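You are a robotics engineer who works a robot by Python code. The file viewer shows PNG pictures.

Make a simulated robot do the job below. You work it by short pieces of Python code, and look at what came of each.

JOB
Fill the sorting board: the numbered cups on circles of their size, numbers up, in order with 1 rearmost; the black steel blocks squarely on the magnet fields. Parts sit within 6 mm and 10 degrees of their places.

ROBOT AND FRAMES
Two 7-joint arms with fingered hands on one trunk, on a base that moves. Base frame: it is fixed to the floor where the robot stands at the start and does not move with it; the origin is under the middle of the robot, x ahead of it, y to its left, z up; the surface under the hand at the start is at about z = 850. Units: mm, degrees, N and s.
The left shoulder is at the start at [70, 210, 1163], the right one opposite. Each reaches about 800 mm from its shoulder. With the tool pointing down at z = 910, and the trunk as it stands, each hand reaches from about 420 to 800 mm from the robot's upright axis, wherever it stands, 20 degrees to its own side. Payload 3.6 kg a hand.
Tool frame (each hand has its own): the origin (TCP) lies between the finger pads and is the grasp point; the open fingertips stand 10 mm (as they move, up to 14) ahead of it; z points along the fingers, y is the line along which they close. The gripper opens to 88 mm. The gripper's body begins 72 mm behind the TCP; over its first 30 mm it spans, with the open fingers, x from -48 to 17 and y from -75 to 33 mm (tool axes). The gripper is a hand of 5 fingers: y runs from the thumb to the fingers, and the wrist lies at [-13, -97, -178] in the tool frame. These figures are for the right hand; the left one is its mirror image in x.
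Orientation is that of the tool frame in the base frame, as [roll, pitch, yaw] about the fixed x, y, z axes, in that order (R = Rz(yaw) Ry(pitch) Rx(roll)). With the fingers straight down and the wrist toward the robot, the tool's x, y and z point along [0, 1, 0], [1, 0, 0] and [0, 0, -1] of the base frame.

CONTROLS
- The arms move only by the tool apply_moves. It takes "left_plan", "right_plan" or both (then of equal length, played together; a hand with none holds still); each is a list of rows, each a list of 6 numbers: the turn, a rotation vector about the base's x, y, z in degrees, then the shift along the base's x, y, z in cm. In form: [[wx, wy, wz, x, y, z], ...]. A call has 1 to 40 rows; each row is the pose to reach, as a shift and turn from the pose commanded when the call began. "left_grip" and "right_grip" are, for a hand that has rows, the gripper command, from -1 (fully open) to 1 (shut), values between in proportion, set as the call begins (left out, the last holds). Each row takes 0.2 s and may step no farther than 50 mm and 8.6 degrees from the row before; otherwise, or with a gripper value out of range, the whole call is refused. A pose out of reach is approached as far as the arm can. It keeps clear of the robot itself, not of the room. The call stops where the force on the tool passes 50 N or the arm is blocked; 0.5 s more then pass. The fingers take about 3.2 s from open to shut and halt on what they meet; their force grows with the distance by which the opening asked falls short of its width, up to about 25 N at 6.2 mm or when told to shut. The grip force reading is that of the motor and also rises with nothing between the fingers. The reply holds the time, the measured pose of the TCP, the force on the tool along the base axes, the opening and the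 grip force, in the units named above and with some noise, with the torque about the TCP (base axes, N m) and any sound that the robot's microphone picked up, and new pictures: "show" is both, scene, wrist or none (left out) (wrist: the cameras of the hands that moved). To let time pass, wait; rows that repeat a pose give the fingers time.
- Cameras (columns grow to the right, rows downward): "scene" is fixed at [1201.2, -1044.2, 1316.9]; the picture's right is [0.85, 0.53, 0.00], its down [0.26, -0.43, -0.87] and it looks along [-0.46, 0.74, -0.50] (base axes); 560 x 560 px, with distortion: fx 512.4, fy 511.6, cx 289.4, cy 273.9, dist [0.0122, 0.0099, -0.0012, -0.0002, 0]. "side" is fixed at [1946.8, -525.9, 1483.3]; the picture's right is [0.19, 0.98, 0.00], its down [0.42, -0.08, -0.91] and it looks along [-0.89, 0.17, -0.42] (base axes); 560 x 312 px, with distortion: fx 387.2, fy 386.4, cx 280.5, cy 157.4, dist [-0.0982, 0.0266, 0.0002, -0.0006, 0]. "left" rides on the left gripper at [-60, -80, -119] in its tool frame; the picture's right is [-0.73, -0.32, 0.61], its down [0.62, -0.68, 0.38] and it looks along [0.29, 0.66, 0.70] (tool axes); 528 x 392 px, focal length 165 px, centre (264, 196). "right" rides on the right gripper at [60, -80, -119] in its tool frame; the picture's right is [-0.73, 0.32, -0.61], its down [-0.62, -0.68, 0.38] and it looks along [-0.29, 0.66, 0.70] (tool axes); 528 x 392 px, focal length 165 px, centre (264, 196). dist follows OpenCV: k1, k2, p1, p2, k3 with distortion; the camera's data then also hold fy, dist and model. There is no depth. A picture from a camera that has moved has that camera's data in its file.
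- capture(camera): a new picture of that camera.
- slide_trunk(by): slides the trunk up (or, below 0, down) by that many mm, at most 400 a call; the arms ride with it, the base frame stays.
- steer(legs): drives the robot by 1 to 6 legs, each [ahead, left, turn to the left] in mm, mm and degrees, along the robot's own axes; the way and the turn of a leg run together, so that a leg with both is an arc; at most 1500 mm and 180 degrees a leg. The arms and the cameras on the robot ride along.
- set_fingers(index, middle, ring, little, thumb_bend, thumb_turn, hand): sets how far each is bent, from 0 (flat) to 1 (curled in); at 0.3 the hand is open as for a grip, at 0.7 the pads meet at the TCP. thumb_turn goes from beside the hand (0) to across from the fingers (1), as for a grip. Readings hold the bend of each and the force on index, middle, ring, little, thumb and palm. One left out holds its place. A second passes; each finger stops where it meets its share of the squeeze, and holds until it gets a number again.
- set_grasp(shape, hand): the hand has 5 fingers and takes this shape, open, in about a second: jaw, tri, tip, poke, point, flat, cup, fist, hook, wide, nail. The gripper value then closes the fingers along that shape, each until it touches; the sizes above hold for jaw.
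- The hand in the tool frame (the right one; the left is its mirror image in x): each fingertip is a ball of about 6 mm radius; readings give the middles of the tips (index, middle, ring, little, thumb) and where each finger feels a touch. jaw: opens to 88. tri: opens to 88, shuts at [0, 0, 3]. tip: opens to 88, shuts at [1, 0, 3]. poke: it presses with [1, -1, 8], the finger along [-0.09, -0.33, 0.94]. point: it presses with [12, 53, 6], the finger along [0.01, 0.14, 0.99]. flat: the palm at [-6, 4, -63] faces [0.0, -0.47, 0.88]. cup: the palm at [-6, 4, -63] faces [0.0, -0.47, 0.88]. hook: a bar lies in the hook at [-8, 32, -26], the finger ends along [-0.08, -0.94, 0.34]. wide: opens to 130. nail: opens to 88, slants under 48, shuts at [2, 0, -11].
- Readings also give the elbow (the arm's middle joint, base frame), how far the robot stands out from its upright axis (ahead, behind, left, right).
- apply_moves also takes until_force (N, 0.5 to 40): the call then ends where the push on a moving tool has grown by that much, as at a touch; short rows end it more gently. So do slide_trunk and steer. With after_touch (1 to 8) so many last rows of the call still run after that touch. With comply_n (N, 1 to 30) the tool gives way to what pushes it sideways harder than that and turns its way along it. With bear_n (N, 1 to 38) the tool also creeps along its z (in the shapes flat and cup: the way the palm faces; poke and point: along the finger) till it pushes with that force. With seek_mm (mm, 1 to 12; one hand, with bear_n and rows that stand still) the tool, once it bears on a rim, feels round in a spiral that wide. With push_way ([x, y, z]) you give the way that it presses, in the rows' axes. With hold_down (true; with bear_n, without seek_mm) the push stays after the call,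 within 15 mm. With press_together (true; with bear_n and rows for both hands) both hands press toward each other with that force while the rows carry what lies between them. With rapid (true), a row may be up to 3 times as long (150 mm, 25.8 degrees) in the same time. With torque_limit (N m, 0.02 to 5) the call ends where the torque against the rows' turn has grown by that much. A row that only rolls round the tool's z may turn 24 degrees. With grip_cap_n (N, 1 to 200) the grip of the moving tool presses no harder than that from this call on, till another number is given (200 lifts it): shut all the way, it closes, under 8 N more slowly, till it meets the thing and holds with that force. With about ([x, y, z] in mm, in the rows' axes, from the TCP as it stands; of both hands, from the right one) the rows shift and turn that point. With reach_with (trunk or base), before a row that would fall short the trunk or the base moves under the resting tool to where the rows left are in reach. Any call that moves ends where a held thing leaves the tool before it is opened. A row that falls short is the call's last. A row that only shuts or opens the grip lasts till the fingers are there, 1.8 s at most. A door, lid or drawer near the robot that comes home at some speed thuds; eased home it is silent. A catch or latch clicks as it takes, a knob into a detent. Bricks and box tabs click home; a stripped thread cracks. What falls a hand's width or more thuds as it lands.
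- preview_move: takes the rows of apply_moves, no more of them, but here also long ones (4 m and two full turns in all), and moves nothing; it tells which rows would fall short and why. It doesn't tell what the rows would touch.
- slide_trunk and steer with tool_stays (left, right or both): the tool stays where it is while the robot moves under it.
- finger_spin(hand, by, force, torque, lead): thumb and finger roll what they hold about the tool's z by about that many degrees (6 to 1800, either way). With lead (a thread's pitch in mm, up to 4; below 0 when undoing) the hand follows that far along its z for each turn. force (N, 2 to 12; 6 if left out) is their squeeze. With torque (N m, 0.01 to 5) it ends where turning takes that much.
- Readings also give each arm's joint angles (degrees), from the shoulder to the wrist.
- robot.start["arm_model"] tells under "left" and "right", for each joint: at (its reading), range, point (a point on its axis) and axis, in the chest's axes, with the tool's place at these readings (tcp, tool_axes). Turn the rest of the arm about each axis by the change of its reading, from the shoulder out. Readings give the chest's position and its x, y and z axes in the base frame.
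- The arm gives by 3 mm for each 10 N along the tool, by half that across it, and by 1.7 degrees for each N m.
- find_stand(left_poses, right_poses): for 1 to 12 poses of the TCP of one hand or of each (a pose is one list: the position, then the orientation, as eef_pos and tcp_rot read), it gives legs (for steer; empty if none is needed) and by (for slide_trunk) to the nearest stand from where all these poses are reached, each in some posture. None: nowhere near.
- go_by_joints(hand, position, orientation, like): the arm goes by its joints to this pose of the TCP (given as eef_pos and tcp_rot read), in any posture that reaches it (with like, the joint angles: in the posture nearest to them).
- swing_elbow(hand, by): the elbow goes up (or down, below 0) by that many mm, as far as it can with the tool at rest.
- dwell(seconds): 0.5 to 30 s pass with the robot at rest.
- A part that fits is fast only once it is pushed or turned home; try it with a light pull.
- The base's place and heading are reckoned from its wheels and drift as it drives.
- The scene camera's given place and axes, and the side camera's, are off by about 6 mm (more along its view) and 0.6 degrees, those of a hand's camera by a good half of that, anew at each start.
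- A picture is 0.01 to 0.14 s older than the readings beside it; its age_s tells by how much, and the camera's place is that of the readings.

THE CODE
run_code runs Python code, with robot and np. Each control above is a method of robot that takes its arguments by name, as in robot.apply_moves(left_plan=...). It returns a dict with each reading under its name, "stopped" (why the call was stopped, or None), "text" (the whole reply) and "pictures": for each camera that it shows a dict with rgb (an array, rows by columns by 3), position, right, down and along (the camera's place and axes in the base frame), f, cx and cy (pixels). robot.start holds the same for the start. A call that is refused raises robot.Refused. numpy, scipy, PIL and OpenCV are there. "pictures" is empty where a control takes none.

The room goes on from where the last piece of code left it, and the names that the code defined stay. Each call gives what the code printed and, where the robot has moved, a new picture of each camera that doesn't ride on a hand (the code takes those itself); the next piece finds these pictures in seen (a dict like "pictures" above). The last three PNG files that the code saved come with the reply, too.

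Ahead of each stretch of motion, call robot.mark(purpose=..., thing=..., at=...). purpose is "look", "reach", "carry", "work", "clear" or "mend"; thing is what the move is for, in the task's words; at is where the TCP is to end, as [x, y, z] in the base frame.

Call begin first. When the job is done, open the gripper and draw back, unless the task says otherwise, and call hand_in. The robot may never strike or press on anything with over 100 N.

Request:
begin()

```text
The code runs in /workdir/runs/start0.
time_s: 0.0
left_eef_pos: [555.1, 123.8, 1061.6]
left_tcp_rot: [-179.9, -0.1, 90.0]
left_contact_force: [1.3, -0.3, 0.3]
left_moment: [-0.01, -0.03, 0.01]
left_grip_width: 87.7
left_grip_force: 0.0
left_shape: jaw
left_bend: [0.3, 0.3, 0.3, 0.3, 0.3, 0.97]
left_finger forces: [0.0, 0.0, 0.1, 0.0, 0.0, 0.0]
left_fingertips: [[-5.6, 49.8, 1.1], [9.3, 50.2, 3.0], [23.1, 50.2, -1.0], [36.9, 47.7, -15.9], [0.4, -49.9, 0.5]]
left_joint angles: [100.3, 41.6, -88.4, 107.9, 65.8, -81.0, 68.0]
left_elbow: [313.9, 389.9, 1206.9]
right_eef_pos: [519.8, -232.7, 1126.0]
right_tcp_rot: [-179.9, 0.0, 90.0]
right_contact_force: [0.3, 0.4, 0.1]
right_moment: [0.02, 0.02, -0.01]
right_grip_width: 87.4
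right_grip_force: 0.0
right_shape: jaw
right_bend: [0.3, 0.3, 0.3, 0.3, 0.3, 0.97]
right_finger forces: [0.1, 0.0, 0.0, 0.1, 0.0, 0.0]
right_fingertips: [[4.9, 49.9, 1.5], [-9.6, 49.8, 2.4], [-22.2, 50.0, 0.2], [-36.0, 48.3, -15.7], [-0.3, -50.4, 0.9]]
right_joint angles: [112.8, 59.8, -90.6, 113.2, -101.8, 81.0, -125.7]
right_elbow: [235.1, -460.1, 1230.0]
trunk travel left (down, up): [-699.0, 241.0]
robot x, y, heading: [-4.4, -0.6, -0.1]
stands out: [619.0, 267.0, 454.0, 527.0]
chest position: [3.5, -0.5, 1162.4]
chest axes: [[1.0, 0.0, -0.0029], [0.0, 1.0, 0.0004], [0.0029, -0.0004, 1.0]]
at 0 s; pictures: scene, side
```

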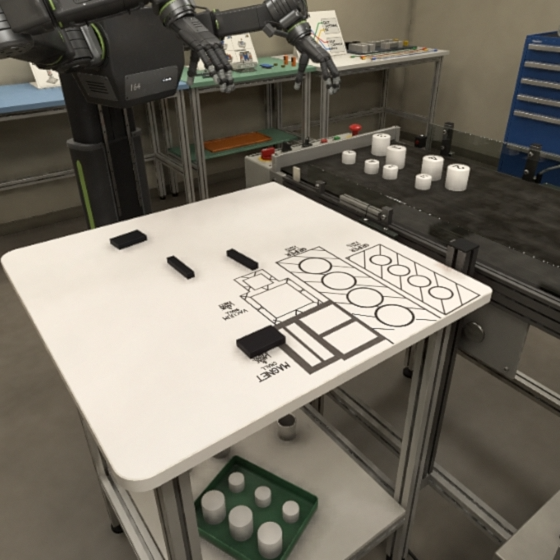

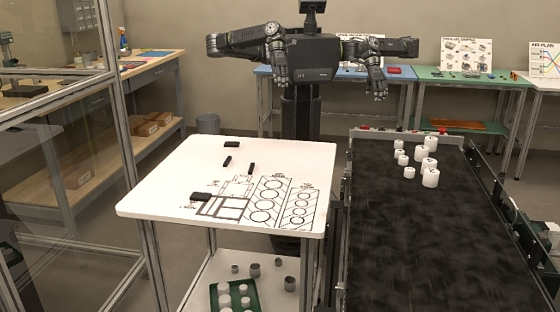

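```python
import cv2, pickle
from PIL import Image
print(robot.start.keys())
P={}
for c in ['scene','side','left','right']:
    r=robot.capture(camera=c)
    P[c]=r['pictures'][c]
    print(c,{k:(v if k!='rgb' else v.shape) for k,v in P[c].items()})
def save(im,name,s=1):
    if s!=1: im=cv2.resize(im,None,fx=s,fy=s,interpolation=cv2.INTER_CUBIC)
    Image.fromarray(im).save(name)
save(P['scene']['rgb'][100:400,90:520],'a.png',3)
save(P['left']['rgb'],'b.png',2)
save(P['right']['rgb'],'c.png',2)
print(robot.start['arm_model'])
```

```text
dict_keys(['stopped', 'text', 'time_s', 'left_eef_pos', 'left_tcp_rot', 'left_contact_force', 'left_moment', 'left_grip_width', 'left_grip_force', 'left_shape', 'left_bend', 'left_finger forces', 'left_fingertips', 'left_joint angles', 'left_elbow', 'right_eef_pos', 'right_tcp_rot', 'right_contact_force', 'right_moment', 'right_grip_width', 'right_grip_force', 'right_shape', 'right_bend', 'right_finger forces', 'right_fingertips', 'right_joint angles', 'right_elbow', 'trunk travel left (down, up)', 'robot x, y, heading', 'stands out', 'chest position', 'chest axes', 'pictures', 'arm_model'])
scene {'position': array([ 1201.2, -1044.2,  1316.9]), 'right': array([0.8496, 0.5274, 0.    ]), 'down': array([ 0.264 , -0.4254, -0.8657]), 'along': array([-0.4565,  0.7355, -0.5006]), 'f': 512.4, 'cx': 289.4, 'cy': 273.9, 'fy': 511.6, 'dist': array([ 0.0122,  0.0099, -0.0012, -0.0002,  0.    ]), 'model': 'radial', 'age_s': 0.128, 'rgb': (560, 560, 3)}
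side {'position': array([1946.8, -525.9, 1483.3]), 'right': array([0.1853, 0.9827, 0.    ]), 'down': array([ 0.4174, -0.0787, -0.9053]), 'along': array([-0.8897,  0.1678, -0.4247]), 'f': 387.2, 'cx': 280.5, 'cy': 157.4, 'fy': 386.4, 'dist': array([-0.0982,  0.0266,  0.0002, -0.0006,  0.    ]), 'model': 'radial', 'age_s': 0.113, 'rgb': (312, 560, 3)}
left {'position': array([ 474.3,   65.4, 1181.6]), 'right': array([-0.3239, -0.7255, -0.6071]), 'down': array([-0.6827,  0.6236, -0.381 ]), 'along': array([ 0.655 ,  0.2911, -0.6973]), 'f': 165.3, 'cx': 264.0, 'cy': 196.0, 'age_s': 0.12, 'rgb': (392, 528, 3)}
right {'position': array([ 439.2, -172. , 1244.8]), 'right': array([ 0.3241, -0.7274,  0.6049]), 'down': array([-0.6819, -0.6228, -0.3837]), 'along': array([ 0.6558, -0.2881, -0.6978]), 'f': 165.3, 'cx': 264.0, 'cy': 196.0, 'age_s': 0.106, 'rgb': (392, 528, 3)}
{'left': {'at': [100.3, 41.64, -88.39, 107.93, 65.8, -80.99, 67.98], 'range': [[-66.0, 170.0], [-23.0, 147.0], [-147.0, 147.0], [2.0, 144.0], [-164.0, 164.0], [-81.0, 81.0], [-172.0, 172.0]], 'point': [[66.6, 142.8, 0.3], [66.6, 210.8, 0.3], [134.2, 271.9, 12.7], [310.9, 392.8, 46.2], [373.5, 319.3, 60.5], [450.7, 138.0, 80.3], [484.0, 138.0, 36.5]], 'axis': [[0.0, -1.0, 0.0004], [-0.1817, 0.0004, 0.9834], [-0.7349, -0.6645, -0.1355], [0.2, -0.0213, -0.9796], [-0.3902, 0.9153, -0.0996], [-0.7378, -0.3756, -0.5609], [-0.6052, -0.0002, 0.7961]], 'slides': [False, False, False, False, False, False, False], 'tcp': [548.4, 125.4, -97.2], 'tool_axes': [[-0.0007, 1.0, -0.0002], [1.0, 0.0007, 0.0042], [0.0042, -0.0002, -1.0]]}, 'right': {'at': [112.82, 59.82, -90.63, 113.2, -101.8, 80.95, -125.66], 'range': [[-66.0, 170.0], [-23.0, 147.0], [-147.0, 147.0], [2.0, 144.0], [-164.0, 164.0], [-81.0, 81.0], [-172.0, 172.0]], 'point':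 [[66.6, -141.9, 0.4], [66.6, -209.8, 0.4], [109.2, -289.4, 18.5], [231.9, -460.3, 70.3], [305.0, -402.9, 100.1], [414.5, -243.9, 144.3], [447.8, -243.9, 100.6]], 'axis': [[0.0, -1.0, 0.0004], [0.3906, -0.0004, -0.9206], [0.4629, -0.8643, 0.1967], [-0.3818, 0.0059, 0.9242], [0.553, 0.8027, 0.2233], [-0.6468, 0.5825, -0.4923], [0.6056, 0.0, -0.7958]], 'slides': [False, False, False, False, False, False, False], 'tcp': [512.2, -231.3, -33.0], 'tool_axes': [[-0.0005, 1.0, -0.0004], [1.0, 0.0005, 0.0048], [0.0048, -0.0004, -1.0]]}}
at 0 s; pictures: a.png, b.png, c.png
```

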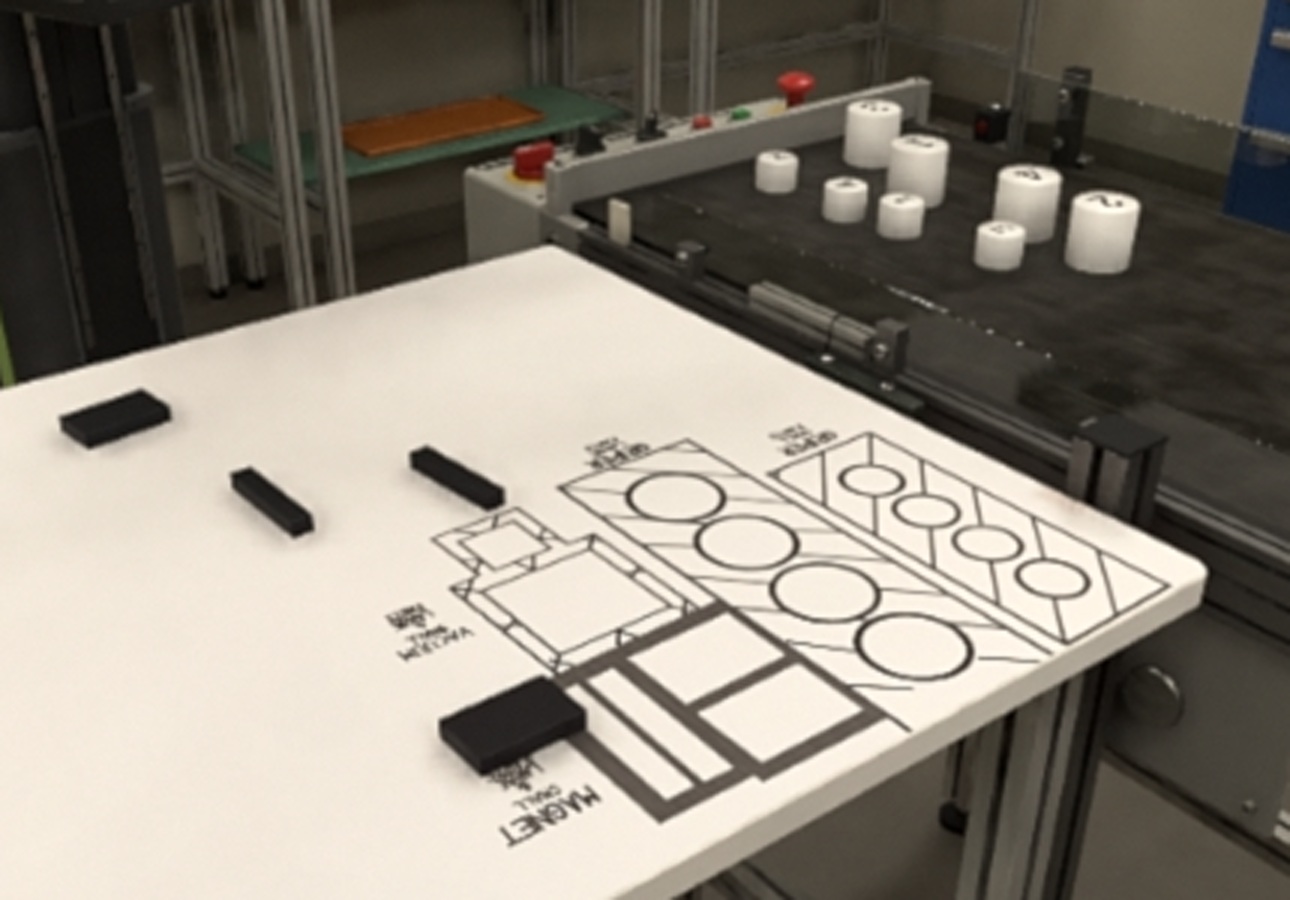

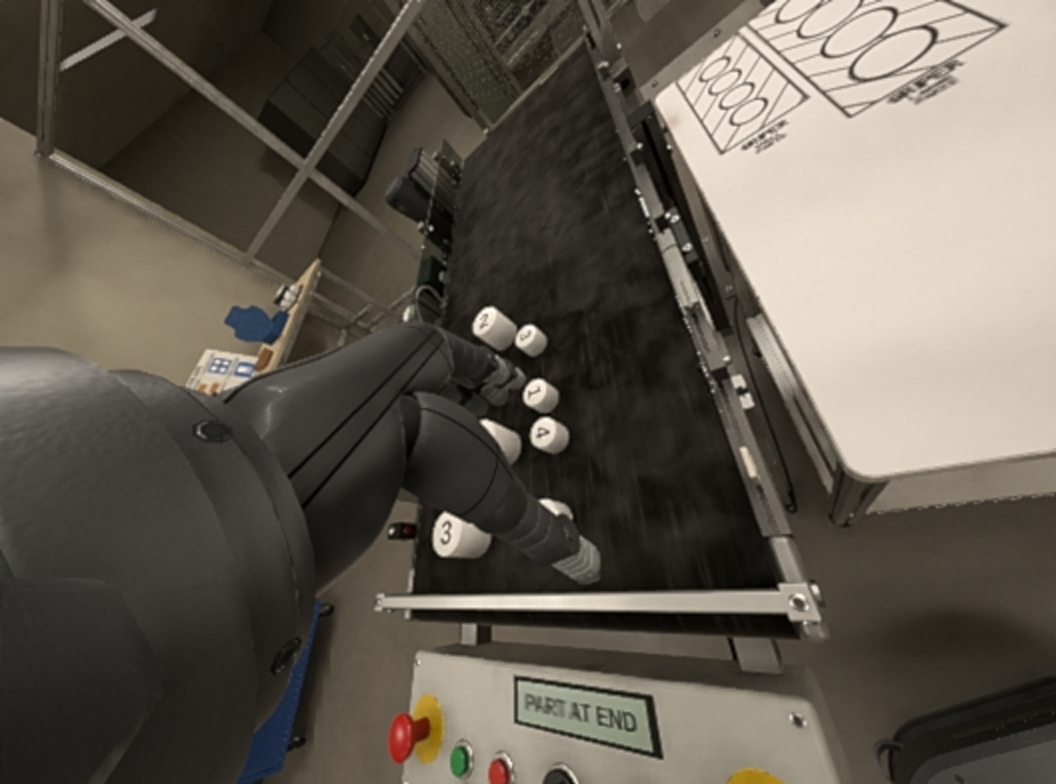

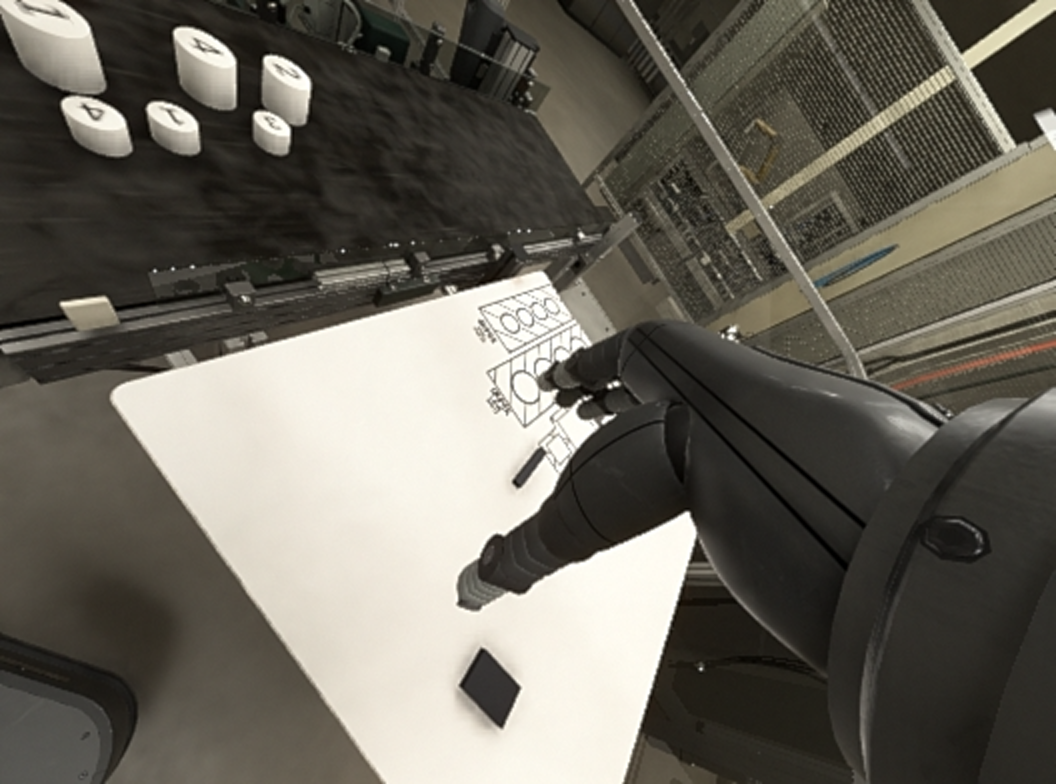

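```python
def grab(c,n=8):
    ims=[];ps=[]
    for i in range(n):
        p=robot.capture(camera=c)['pictures'][c]; ims.append(p['rgb'].astype(np.float32)); ps.append(p)
    q=dict(ps[-1])
    for k in ['position','right','down','along']:
        q[k]=np.mean([np.array(p[k],float) for p in ps],0)
    q['rgb']=np.clip(np.mean(ims,0)+0.5,0,255).astype(np.uint8)
    return q
def Rof(p):
    R=np.array([p['right'],p['down'],p['along']],float)
    u,s,vt=np.linalg.svd(R); return u@vt
def proj(p,X):
    X=np.asarray(X,float); c=(X-p['position'])@Rof(p).T
    x=c[...,0]/c[...,2]; y=c[...,1]/c[...,2]
    if 'dist' in p and p['dist'] is not None:
        k1,k2,p1,p2,k3=p['dist']; r2=x*x+y*y; d=1+k1*r2+k2*r2**2+k3*r2**3
        x,y=x*d+2*p1*x*y+p2*(r2+2*x*x), y*d+p1*(r2+2*y*y)+2*p2*x*y
    return np.stack([p['f']*x+p['cx'],p.get('fy',p['f'])*y+p['cy']],-1)
def ray(p,uv):
    uv=np.asarray(uv,float).reshape(-1,2)
    K=np.array([[p['f'],0,p['cx']],[0,p.get('fy',p['f']),p['cy']],[0,0,1]])
    n=cv2.undistortPoints(uv.reshape(-1,1,2),K,np.array(p.get('dist',np.zeros(5)),float)).reshape(-1,2)
    d=np.c_[n,np.ones(len(n))]@Rof(p); return d/np.linalg.norm(d,axis=1,keepdims=True)
def onz(p,uv,z):
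    d=ray(p,uv); t=(z-p['position'][2])/d[:,2]; return p['position']+d*t[:,None]
def tri(obs):
    A=np.zeros((3,3));b=np.zeros(3)
    for p,uv in obs:
        d=ray(p,uv)[0]; M=np.eye(3)-np.outer(d,d); A+=M; b+=M@p['position']
    X=np.linalg.solve(A,b); return X,[np.round(proj(p,X)-uv,1) for p,uv in obs]
def ortho(p,z,xr,yr,s=2,grid=50):
    # up = +x, left = +y
    xs=xr[1]-(np.arange(int((xr[1]-xr[0])*s)))/s; ys=yr[1]-(np.arange(int((yr[1]-yr[0])*s)))/s
    Y,X=np.meshgrid(ys,xs); W=np.stack([X,Y,np.full_like(X,z)],-1)
    uv=proj(p,W).astype(np.float32)
    bad=((W-p['position'])@p['along'])<=1
    uv[bad]=-100
    im=cv2.remap(p['rgb'],uv[...,0],uv[...,1],cv2.INTER_CUBIC)
    if grid:
        ov=im.copy()
        for x in range(int(np.ceil(xr[0]/grid)*grid),int(xr[1])+1,grid):
            r=int((xr[1]-x)*s); cv2.line(ov,(0,r),(im.shape[1],r),(0,160,255),1); cv2.putText(im,str(x),(2,r-2),0,0.45,(255,0,0),1);cv2.putText(ov,str(x),(2,r-2),0,0.45,(255,0,0),1)
        for y in range(int(np.ceil(yr[0]/grid)*grid),int(yr[1])+1,grid):
            c=int((yr[1]-y)*s); cv2.line(ov,(c,0),(c,im.shape[0]),(0,160,255),1); cv2.putText(im,str(y),(c+2,12),0,0.45,(255,0,0),1);cv2.putText(ov,str(y),(c+2,12),0,0.45,(255,0,0),1)
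        im=cv2.addWeighted(im,0.65,ov,0.35,0)
    return im
P0={c:grab(c) for c in ['scene','side','left','right']}
print(robot.capture(camera='scene')['text'])
save(ortho(P0['scene'],850,(300,1100),(-850,-50),1.5),'a.png')
save(P0['side']['rgb'][110:260,100:480],'b.png',4)
save(ortho(P0['left'],850,(300,1100),(-450,450),1.5),'c.png')
```

```text
taken
at 0 s; pictures: a.png, b.png, c.png
```

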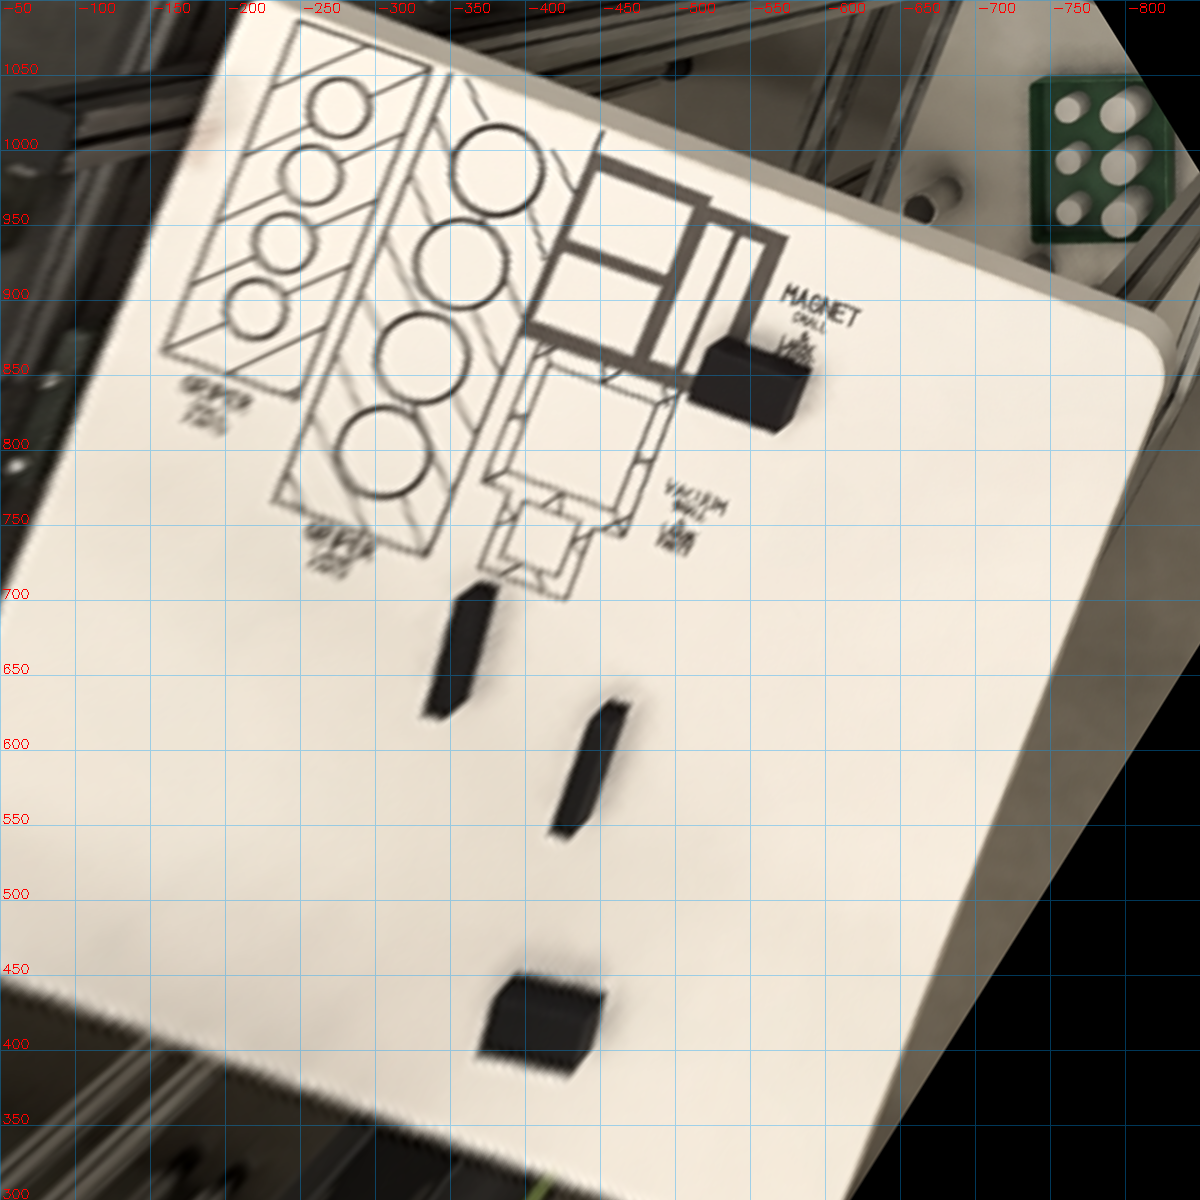

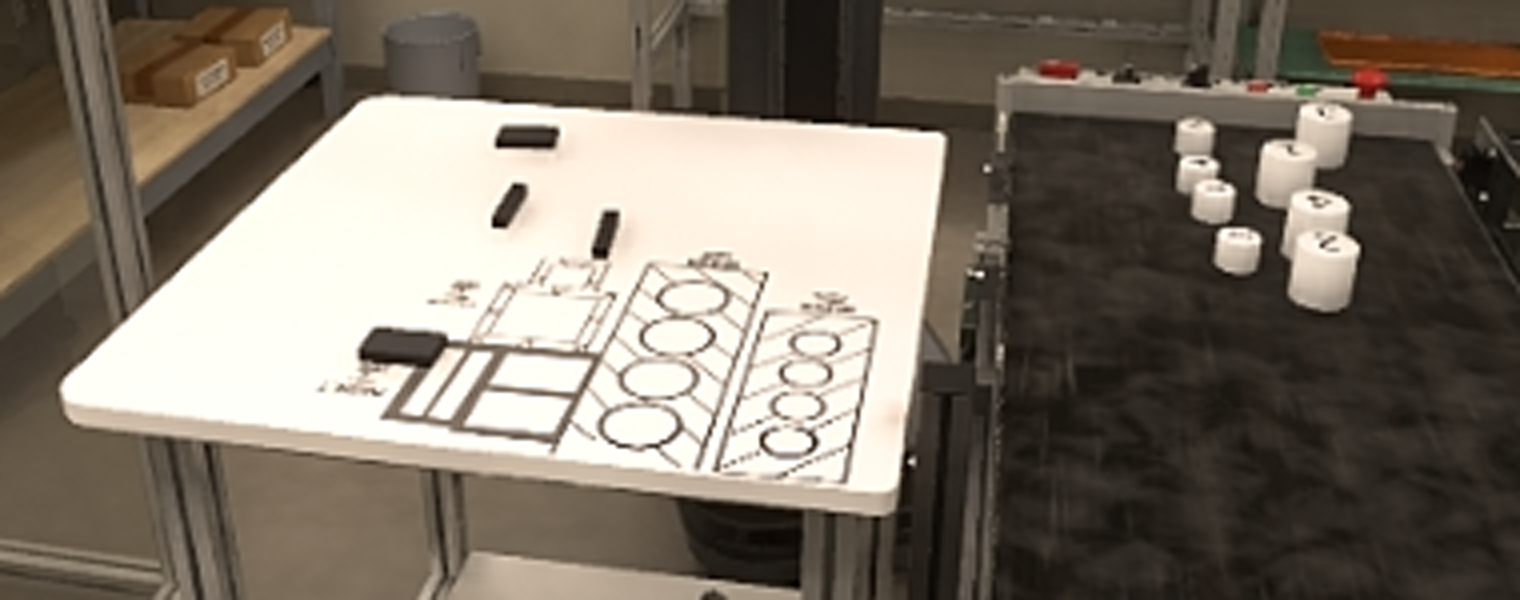

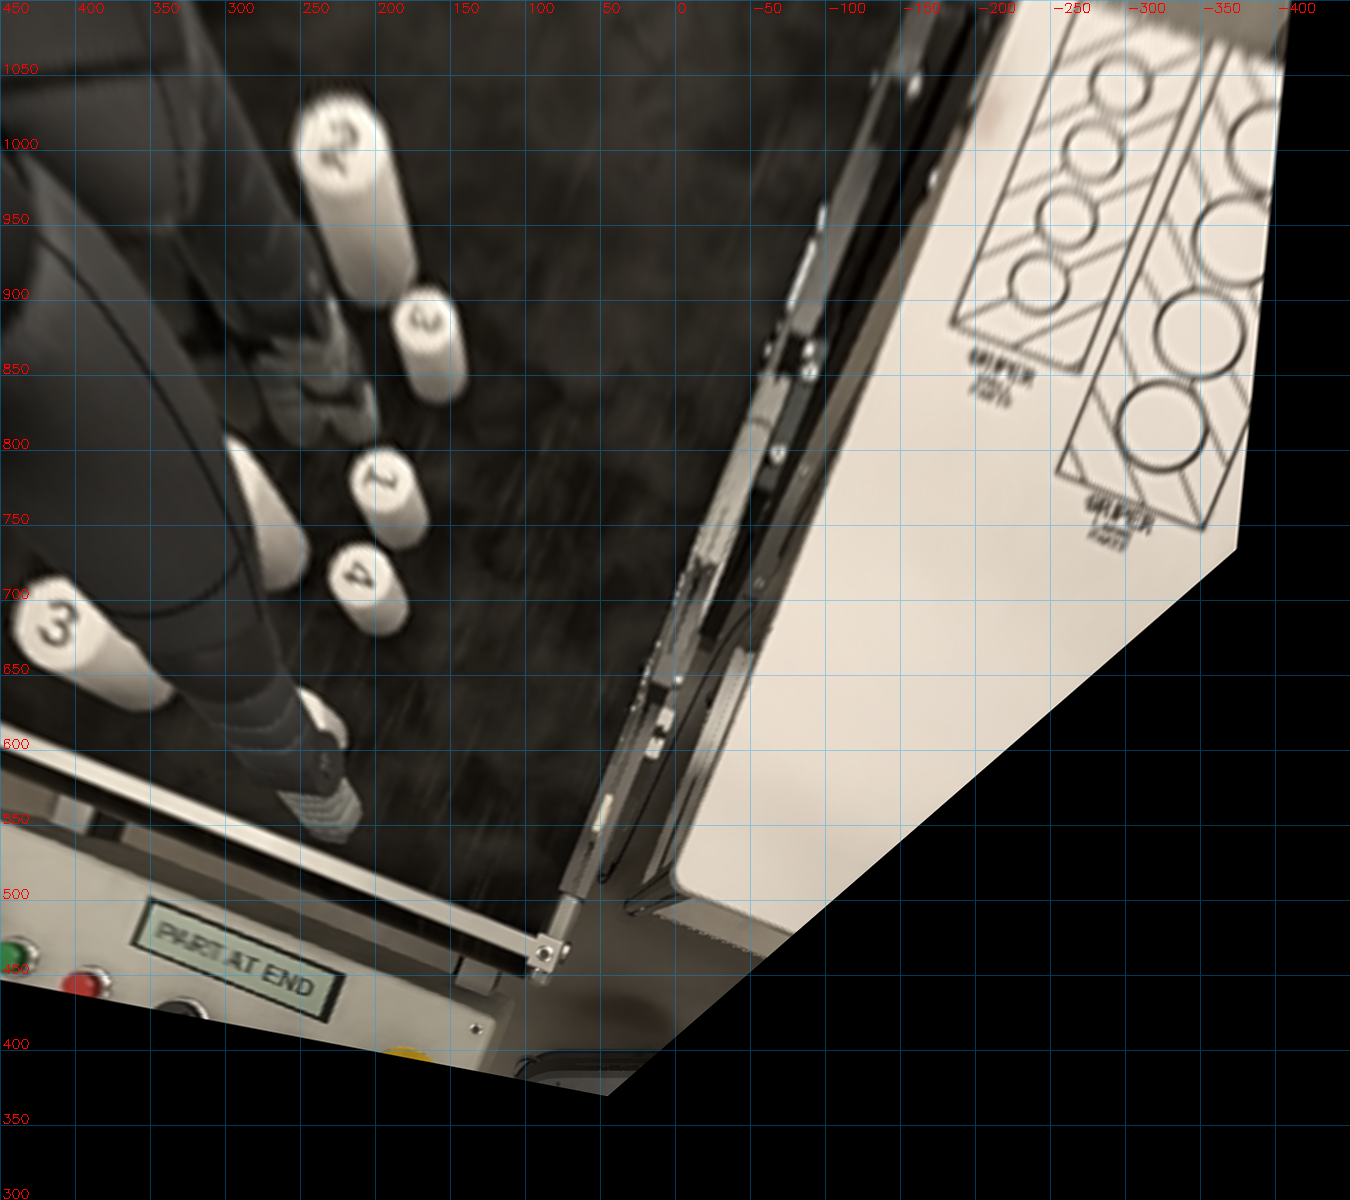

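```python
save(ortho(P0['side'],850,(300,1100),(-850,-50),1.5),'a.png')
save(ortho(P0['right'],850,(300,1100),(-850,-50),1.5),'b.png')
save(ortho(P0['right'],850,(300,1100),(-250,650),1.5),'c.png')
```

```text
at 0 s; pictures: a.png, b.png, c.png
```

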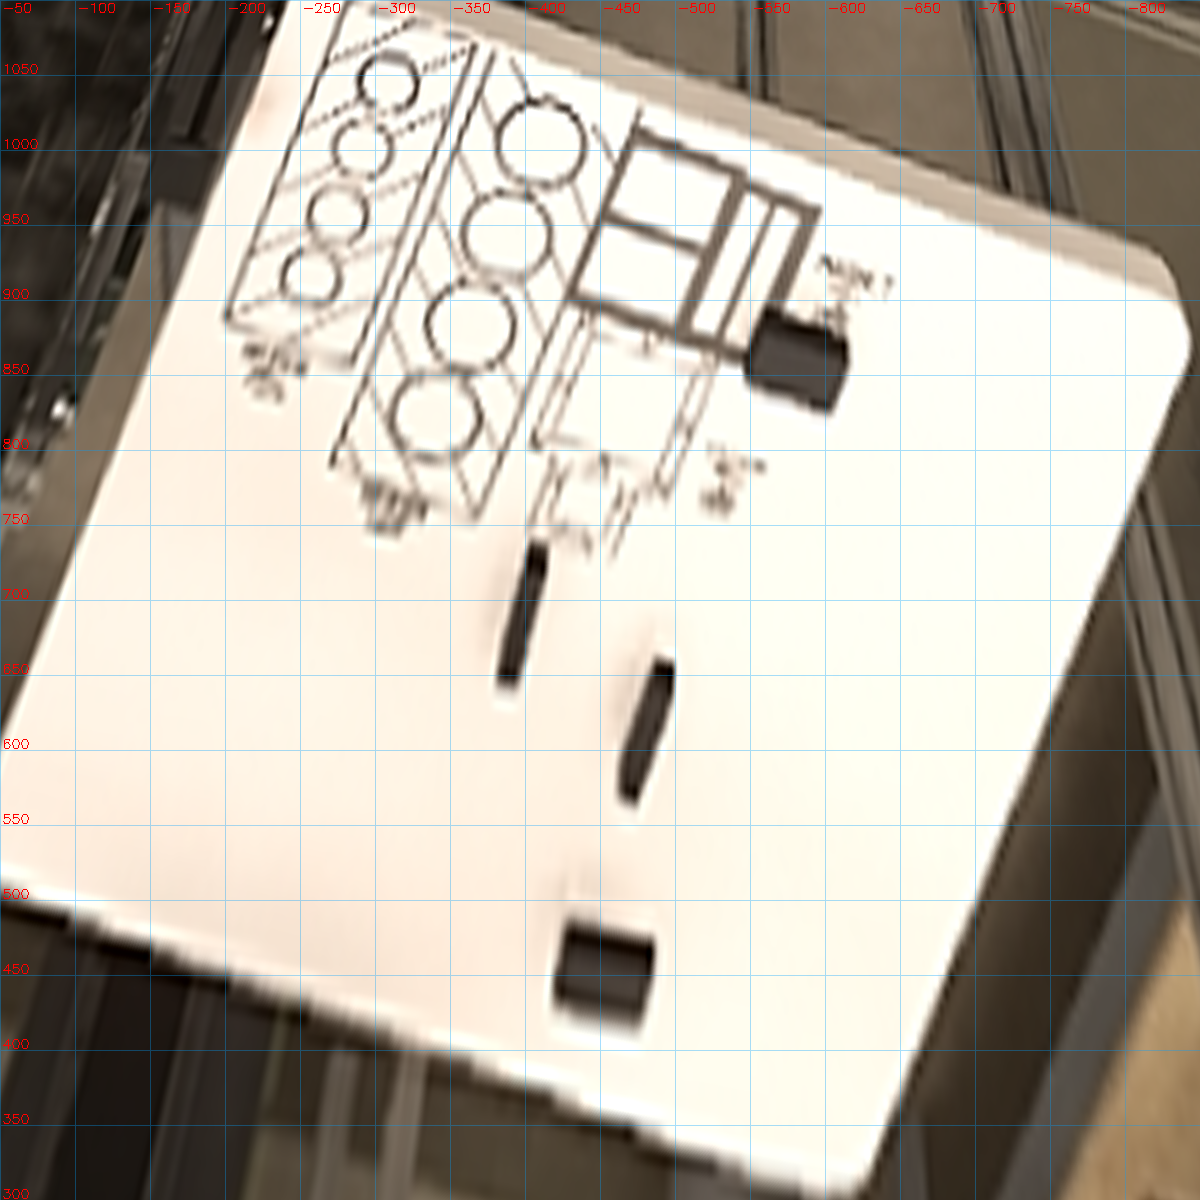

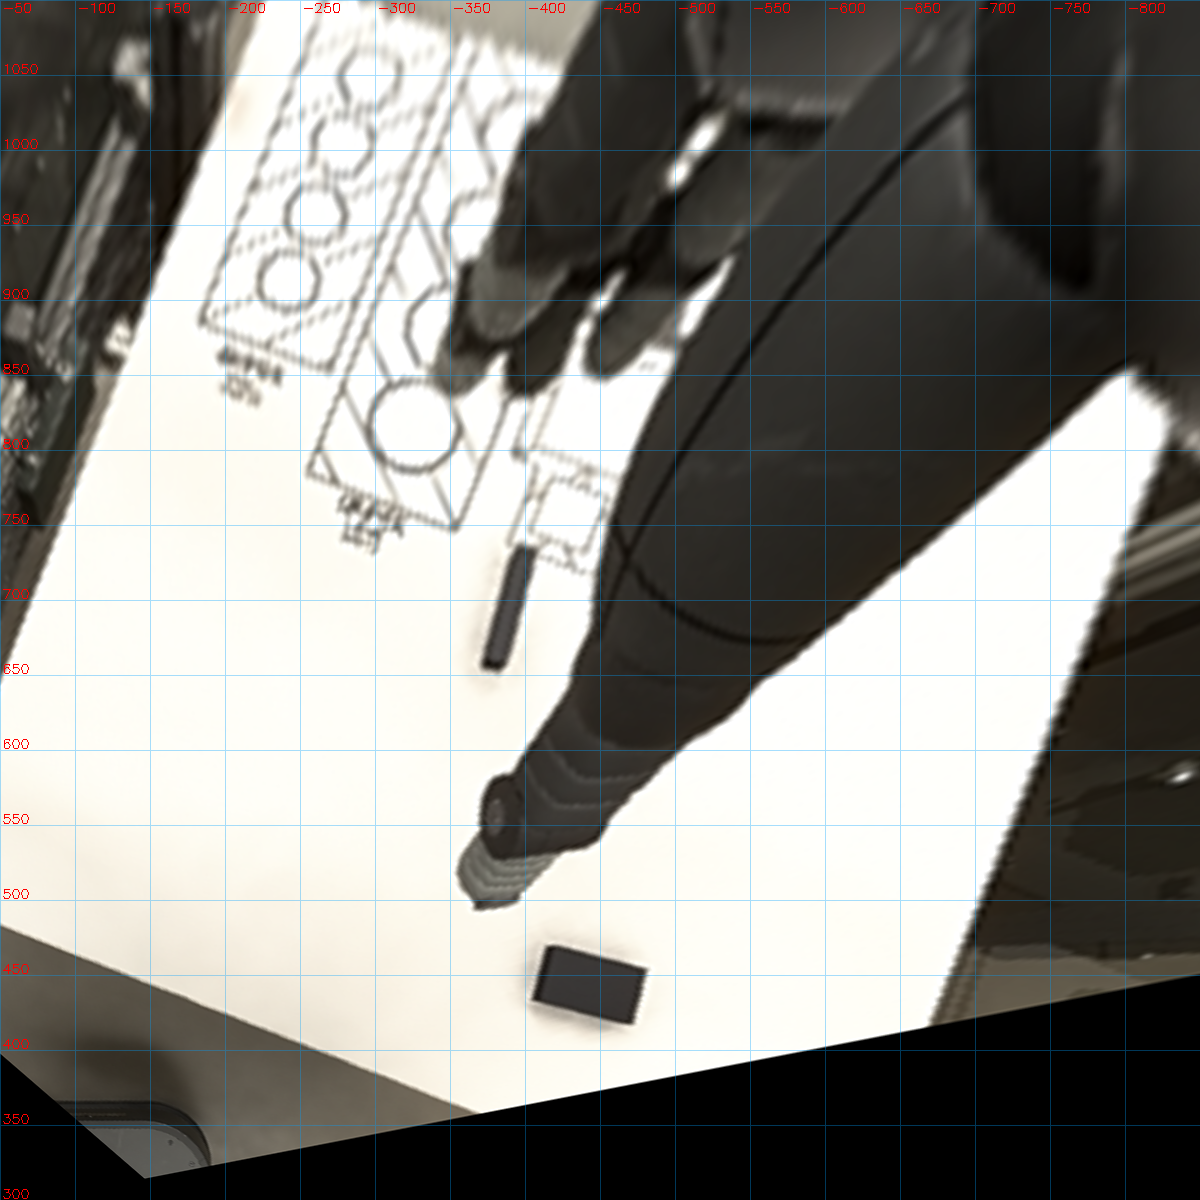

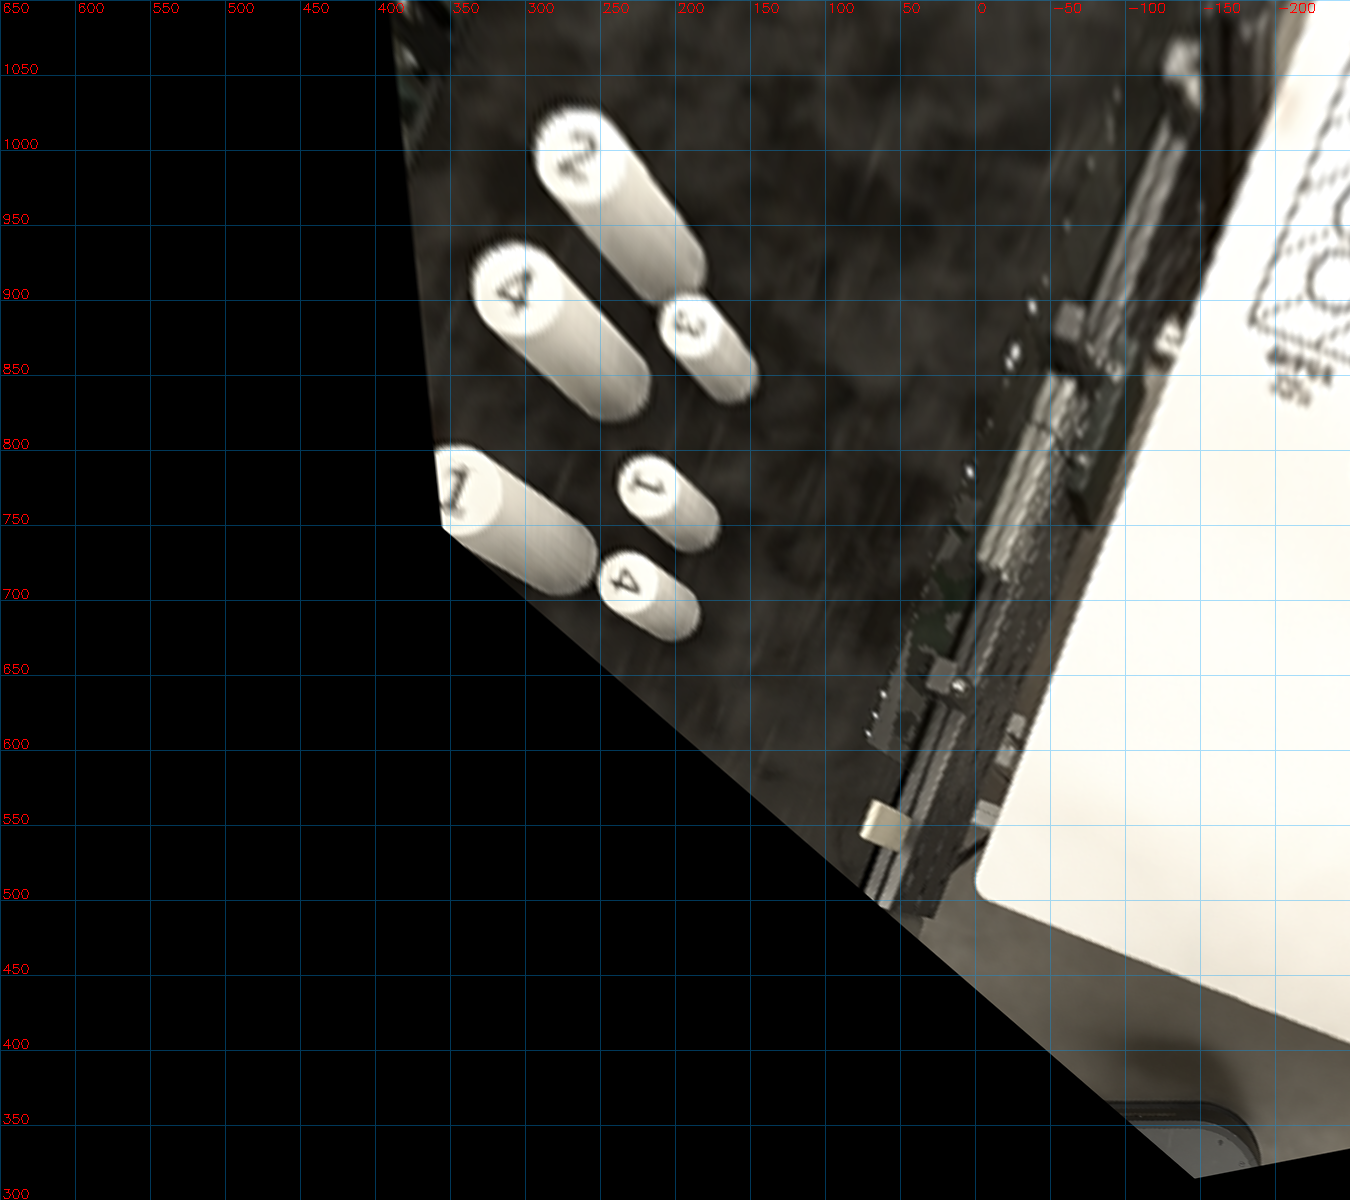

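```python
save(P0['side']['rgb'],'a.png',3)
save(P0['scene']['rgb'],'b.png',2.5)
g=lambda im:(255*(im/255.)**0.6).astype(np.uint8)
save(np.vstack([g(P0['left']['rgb']),g(P0['right']['rgb'])]),'c.png',2)
```

```text
at 0 s; pictures: a.png, b.png, c.png
```

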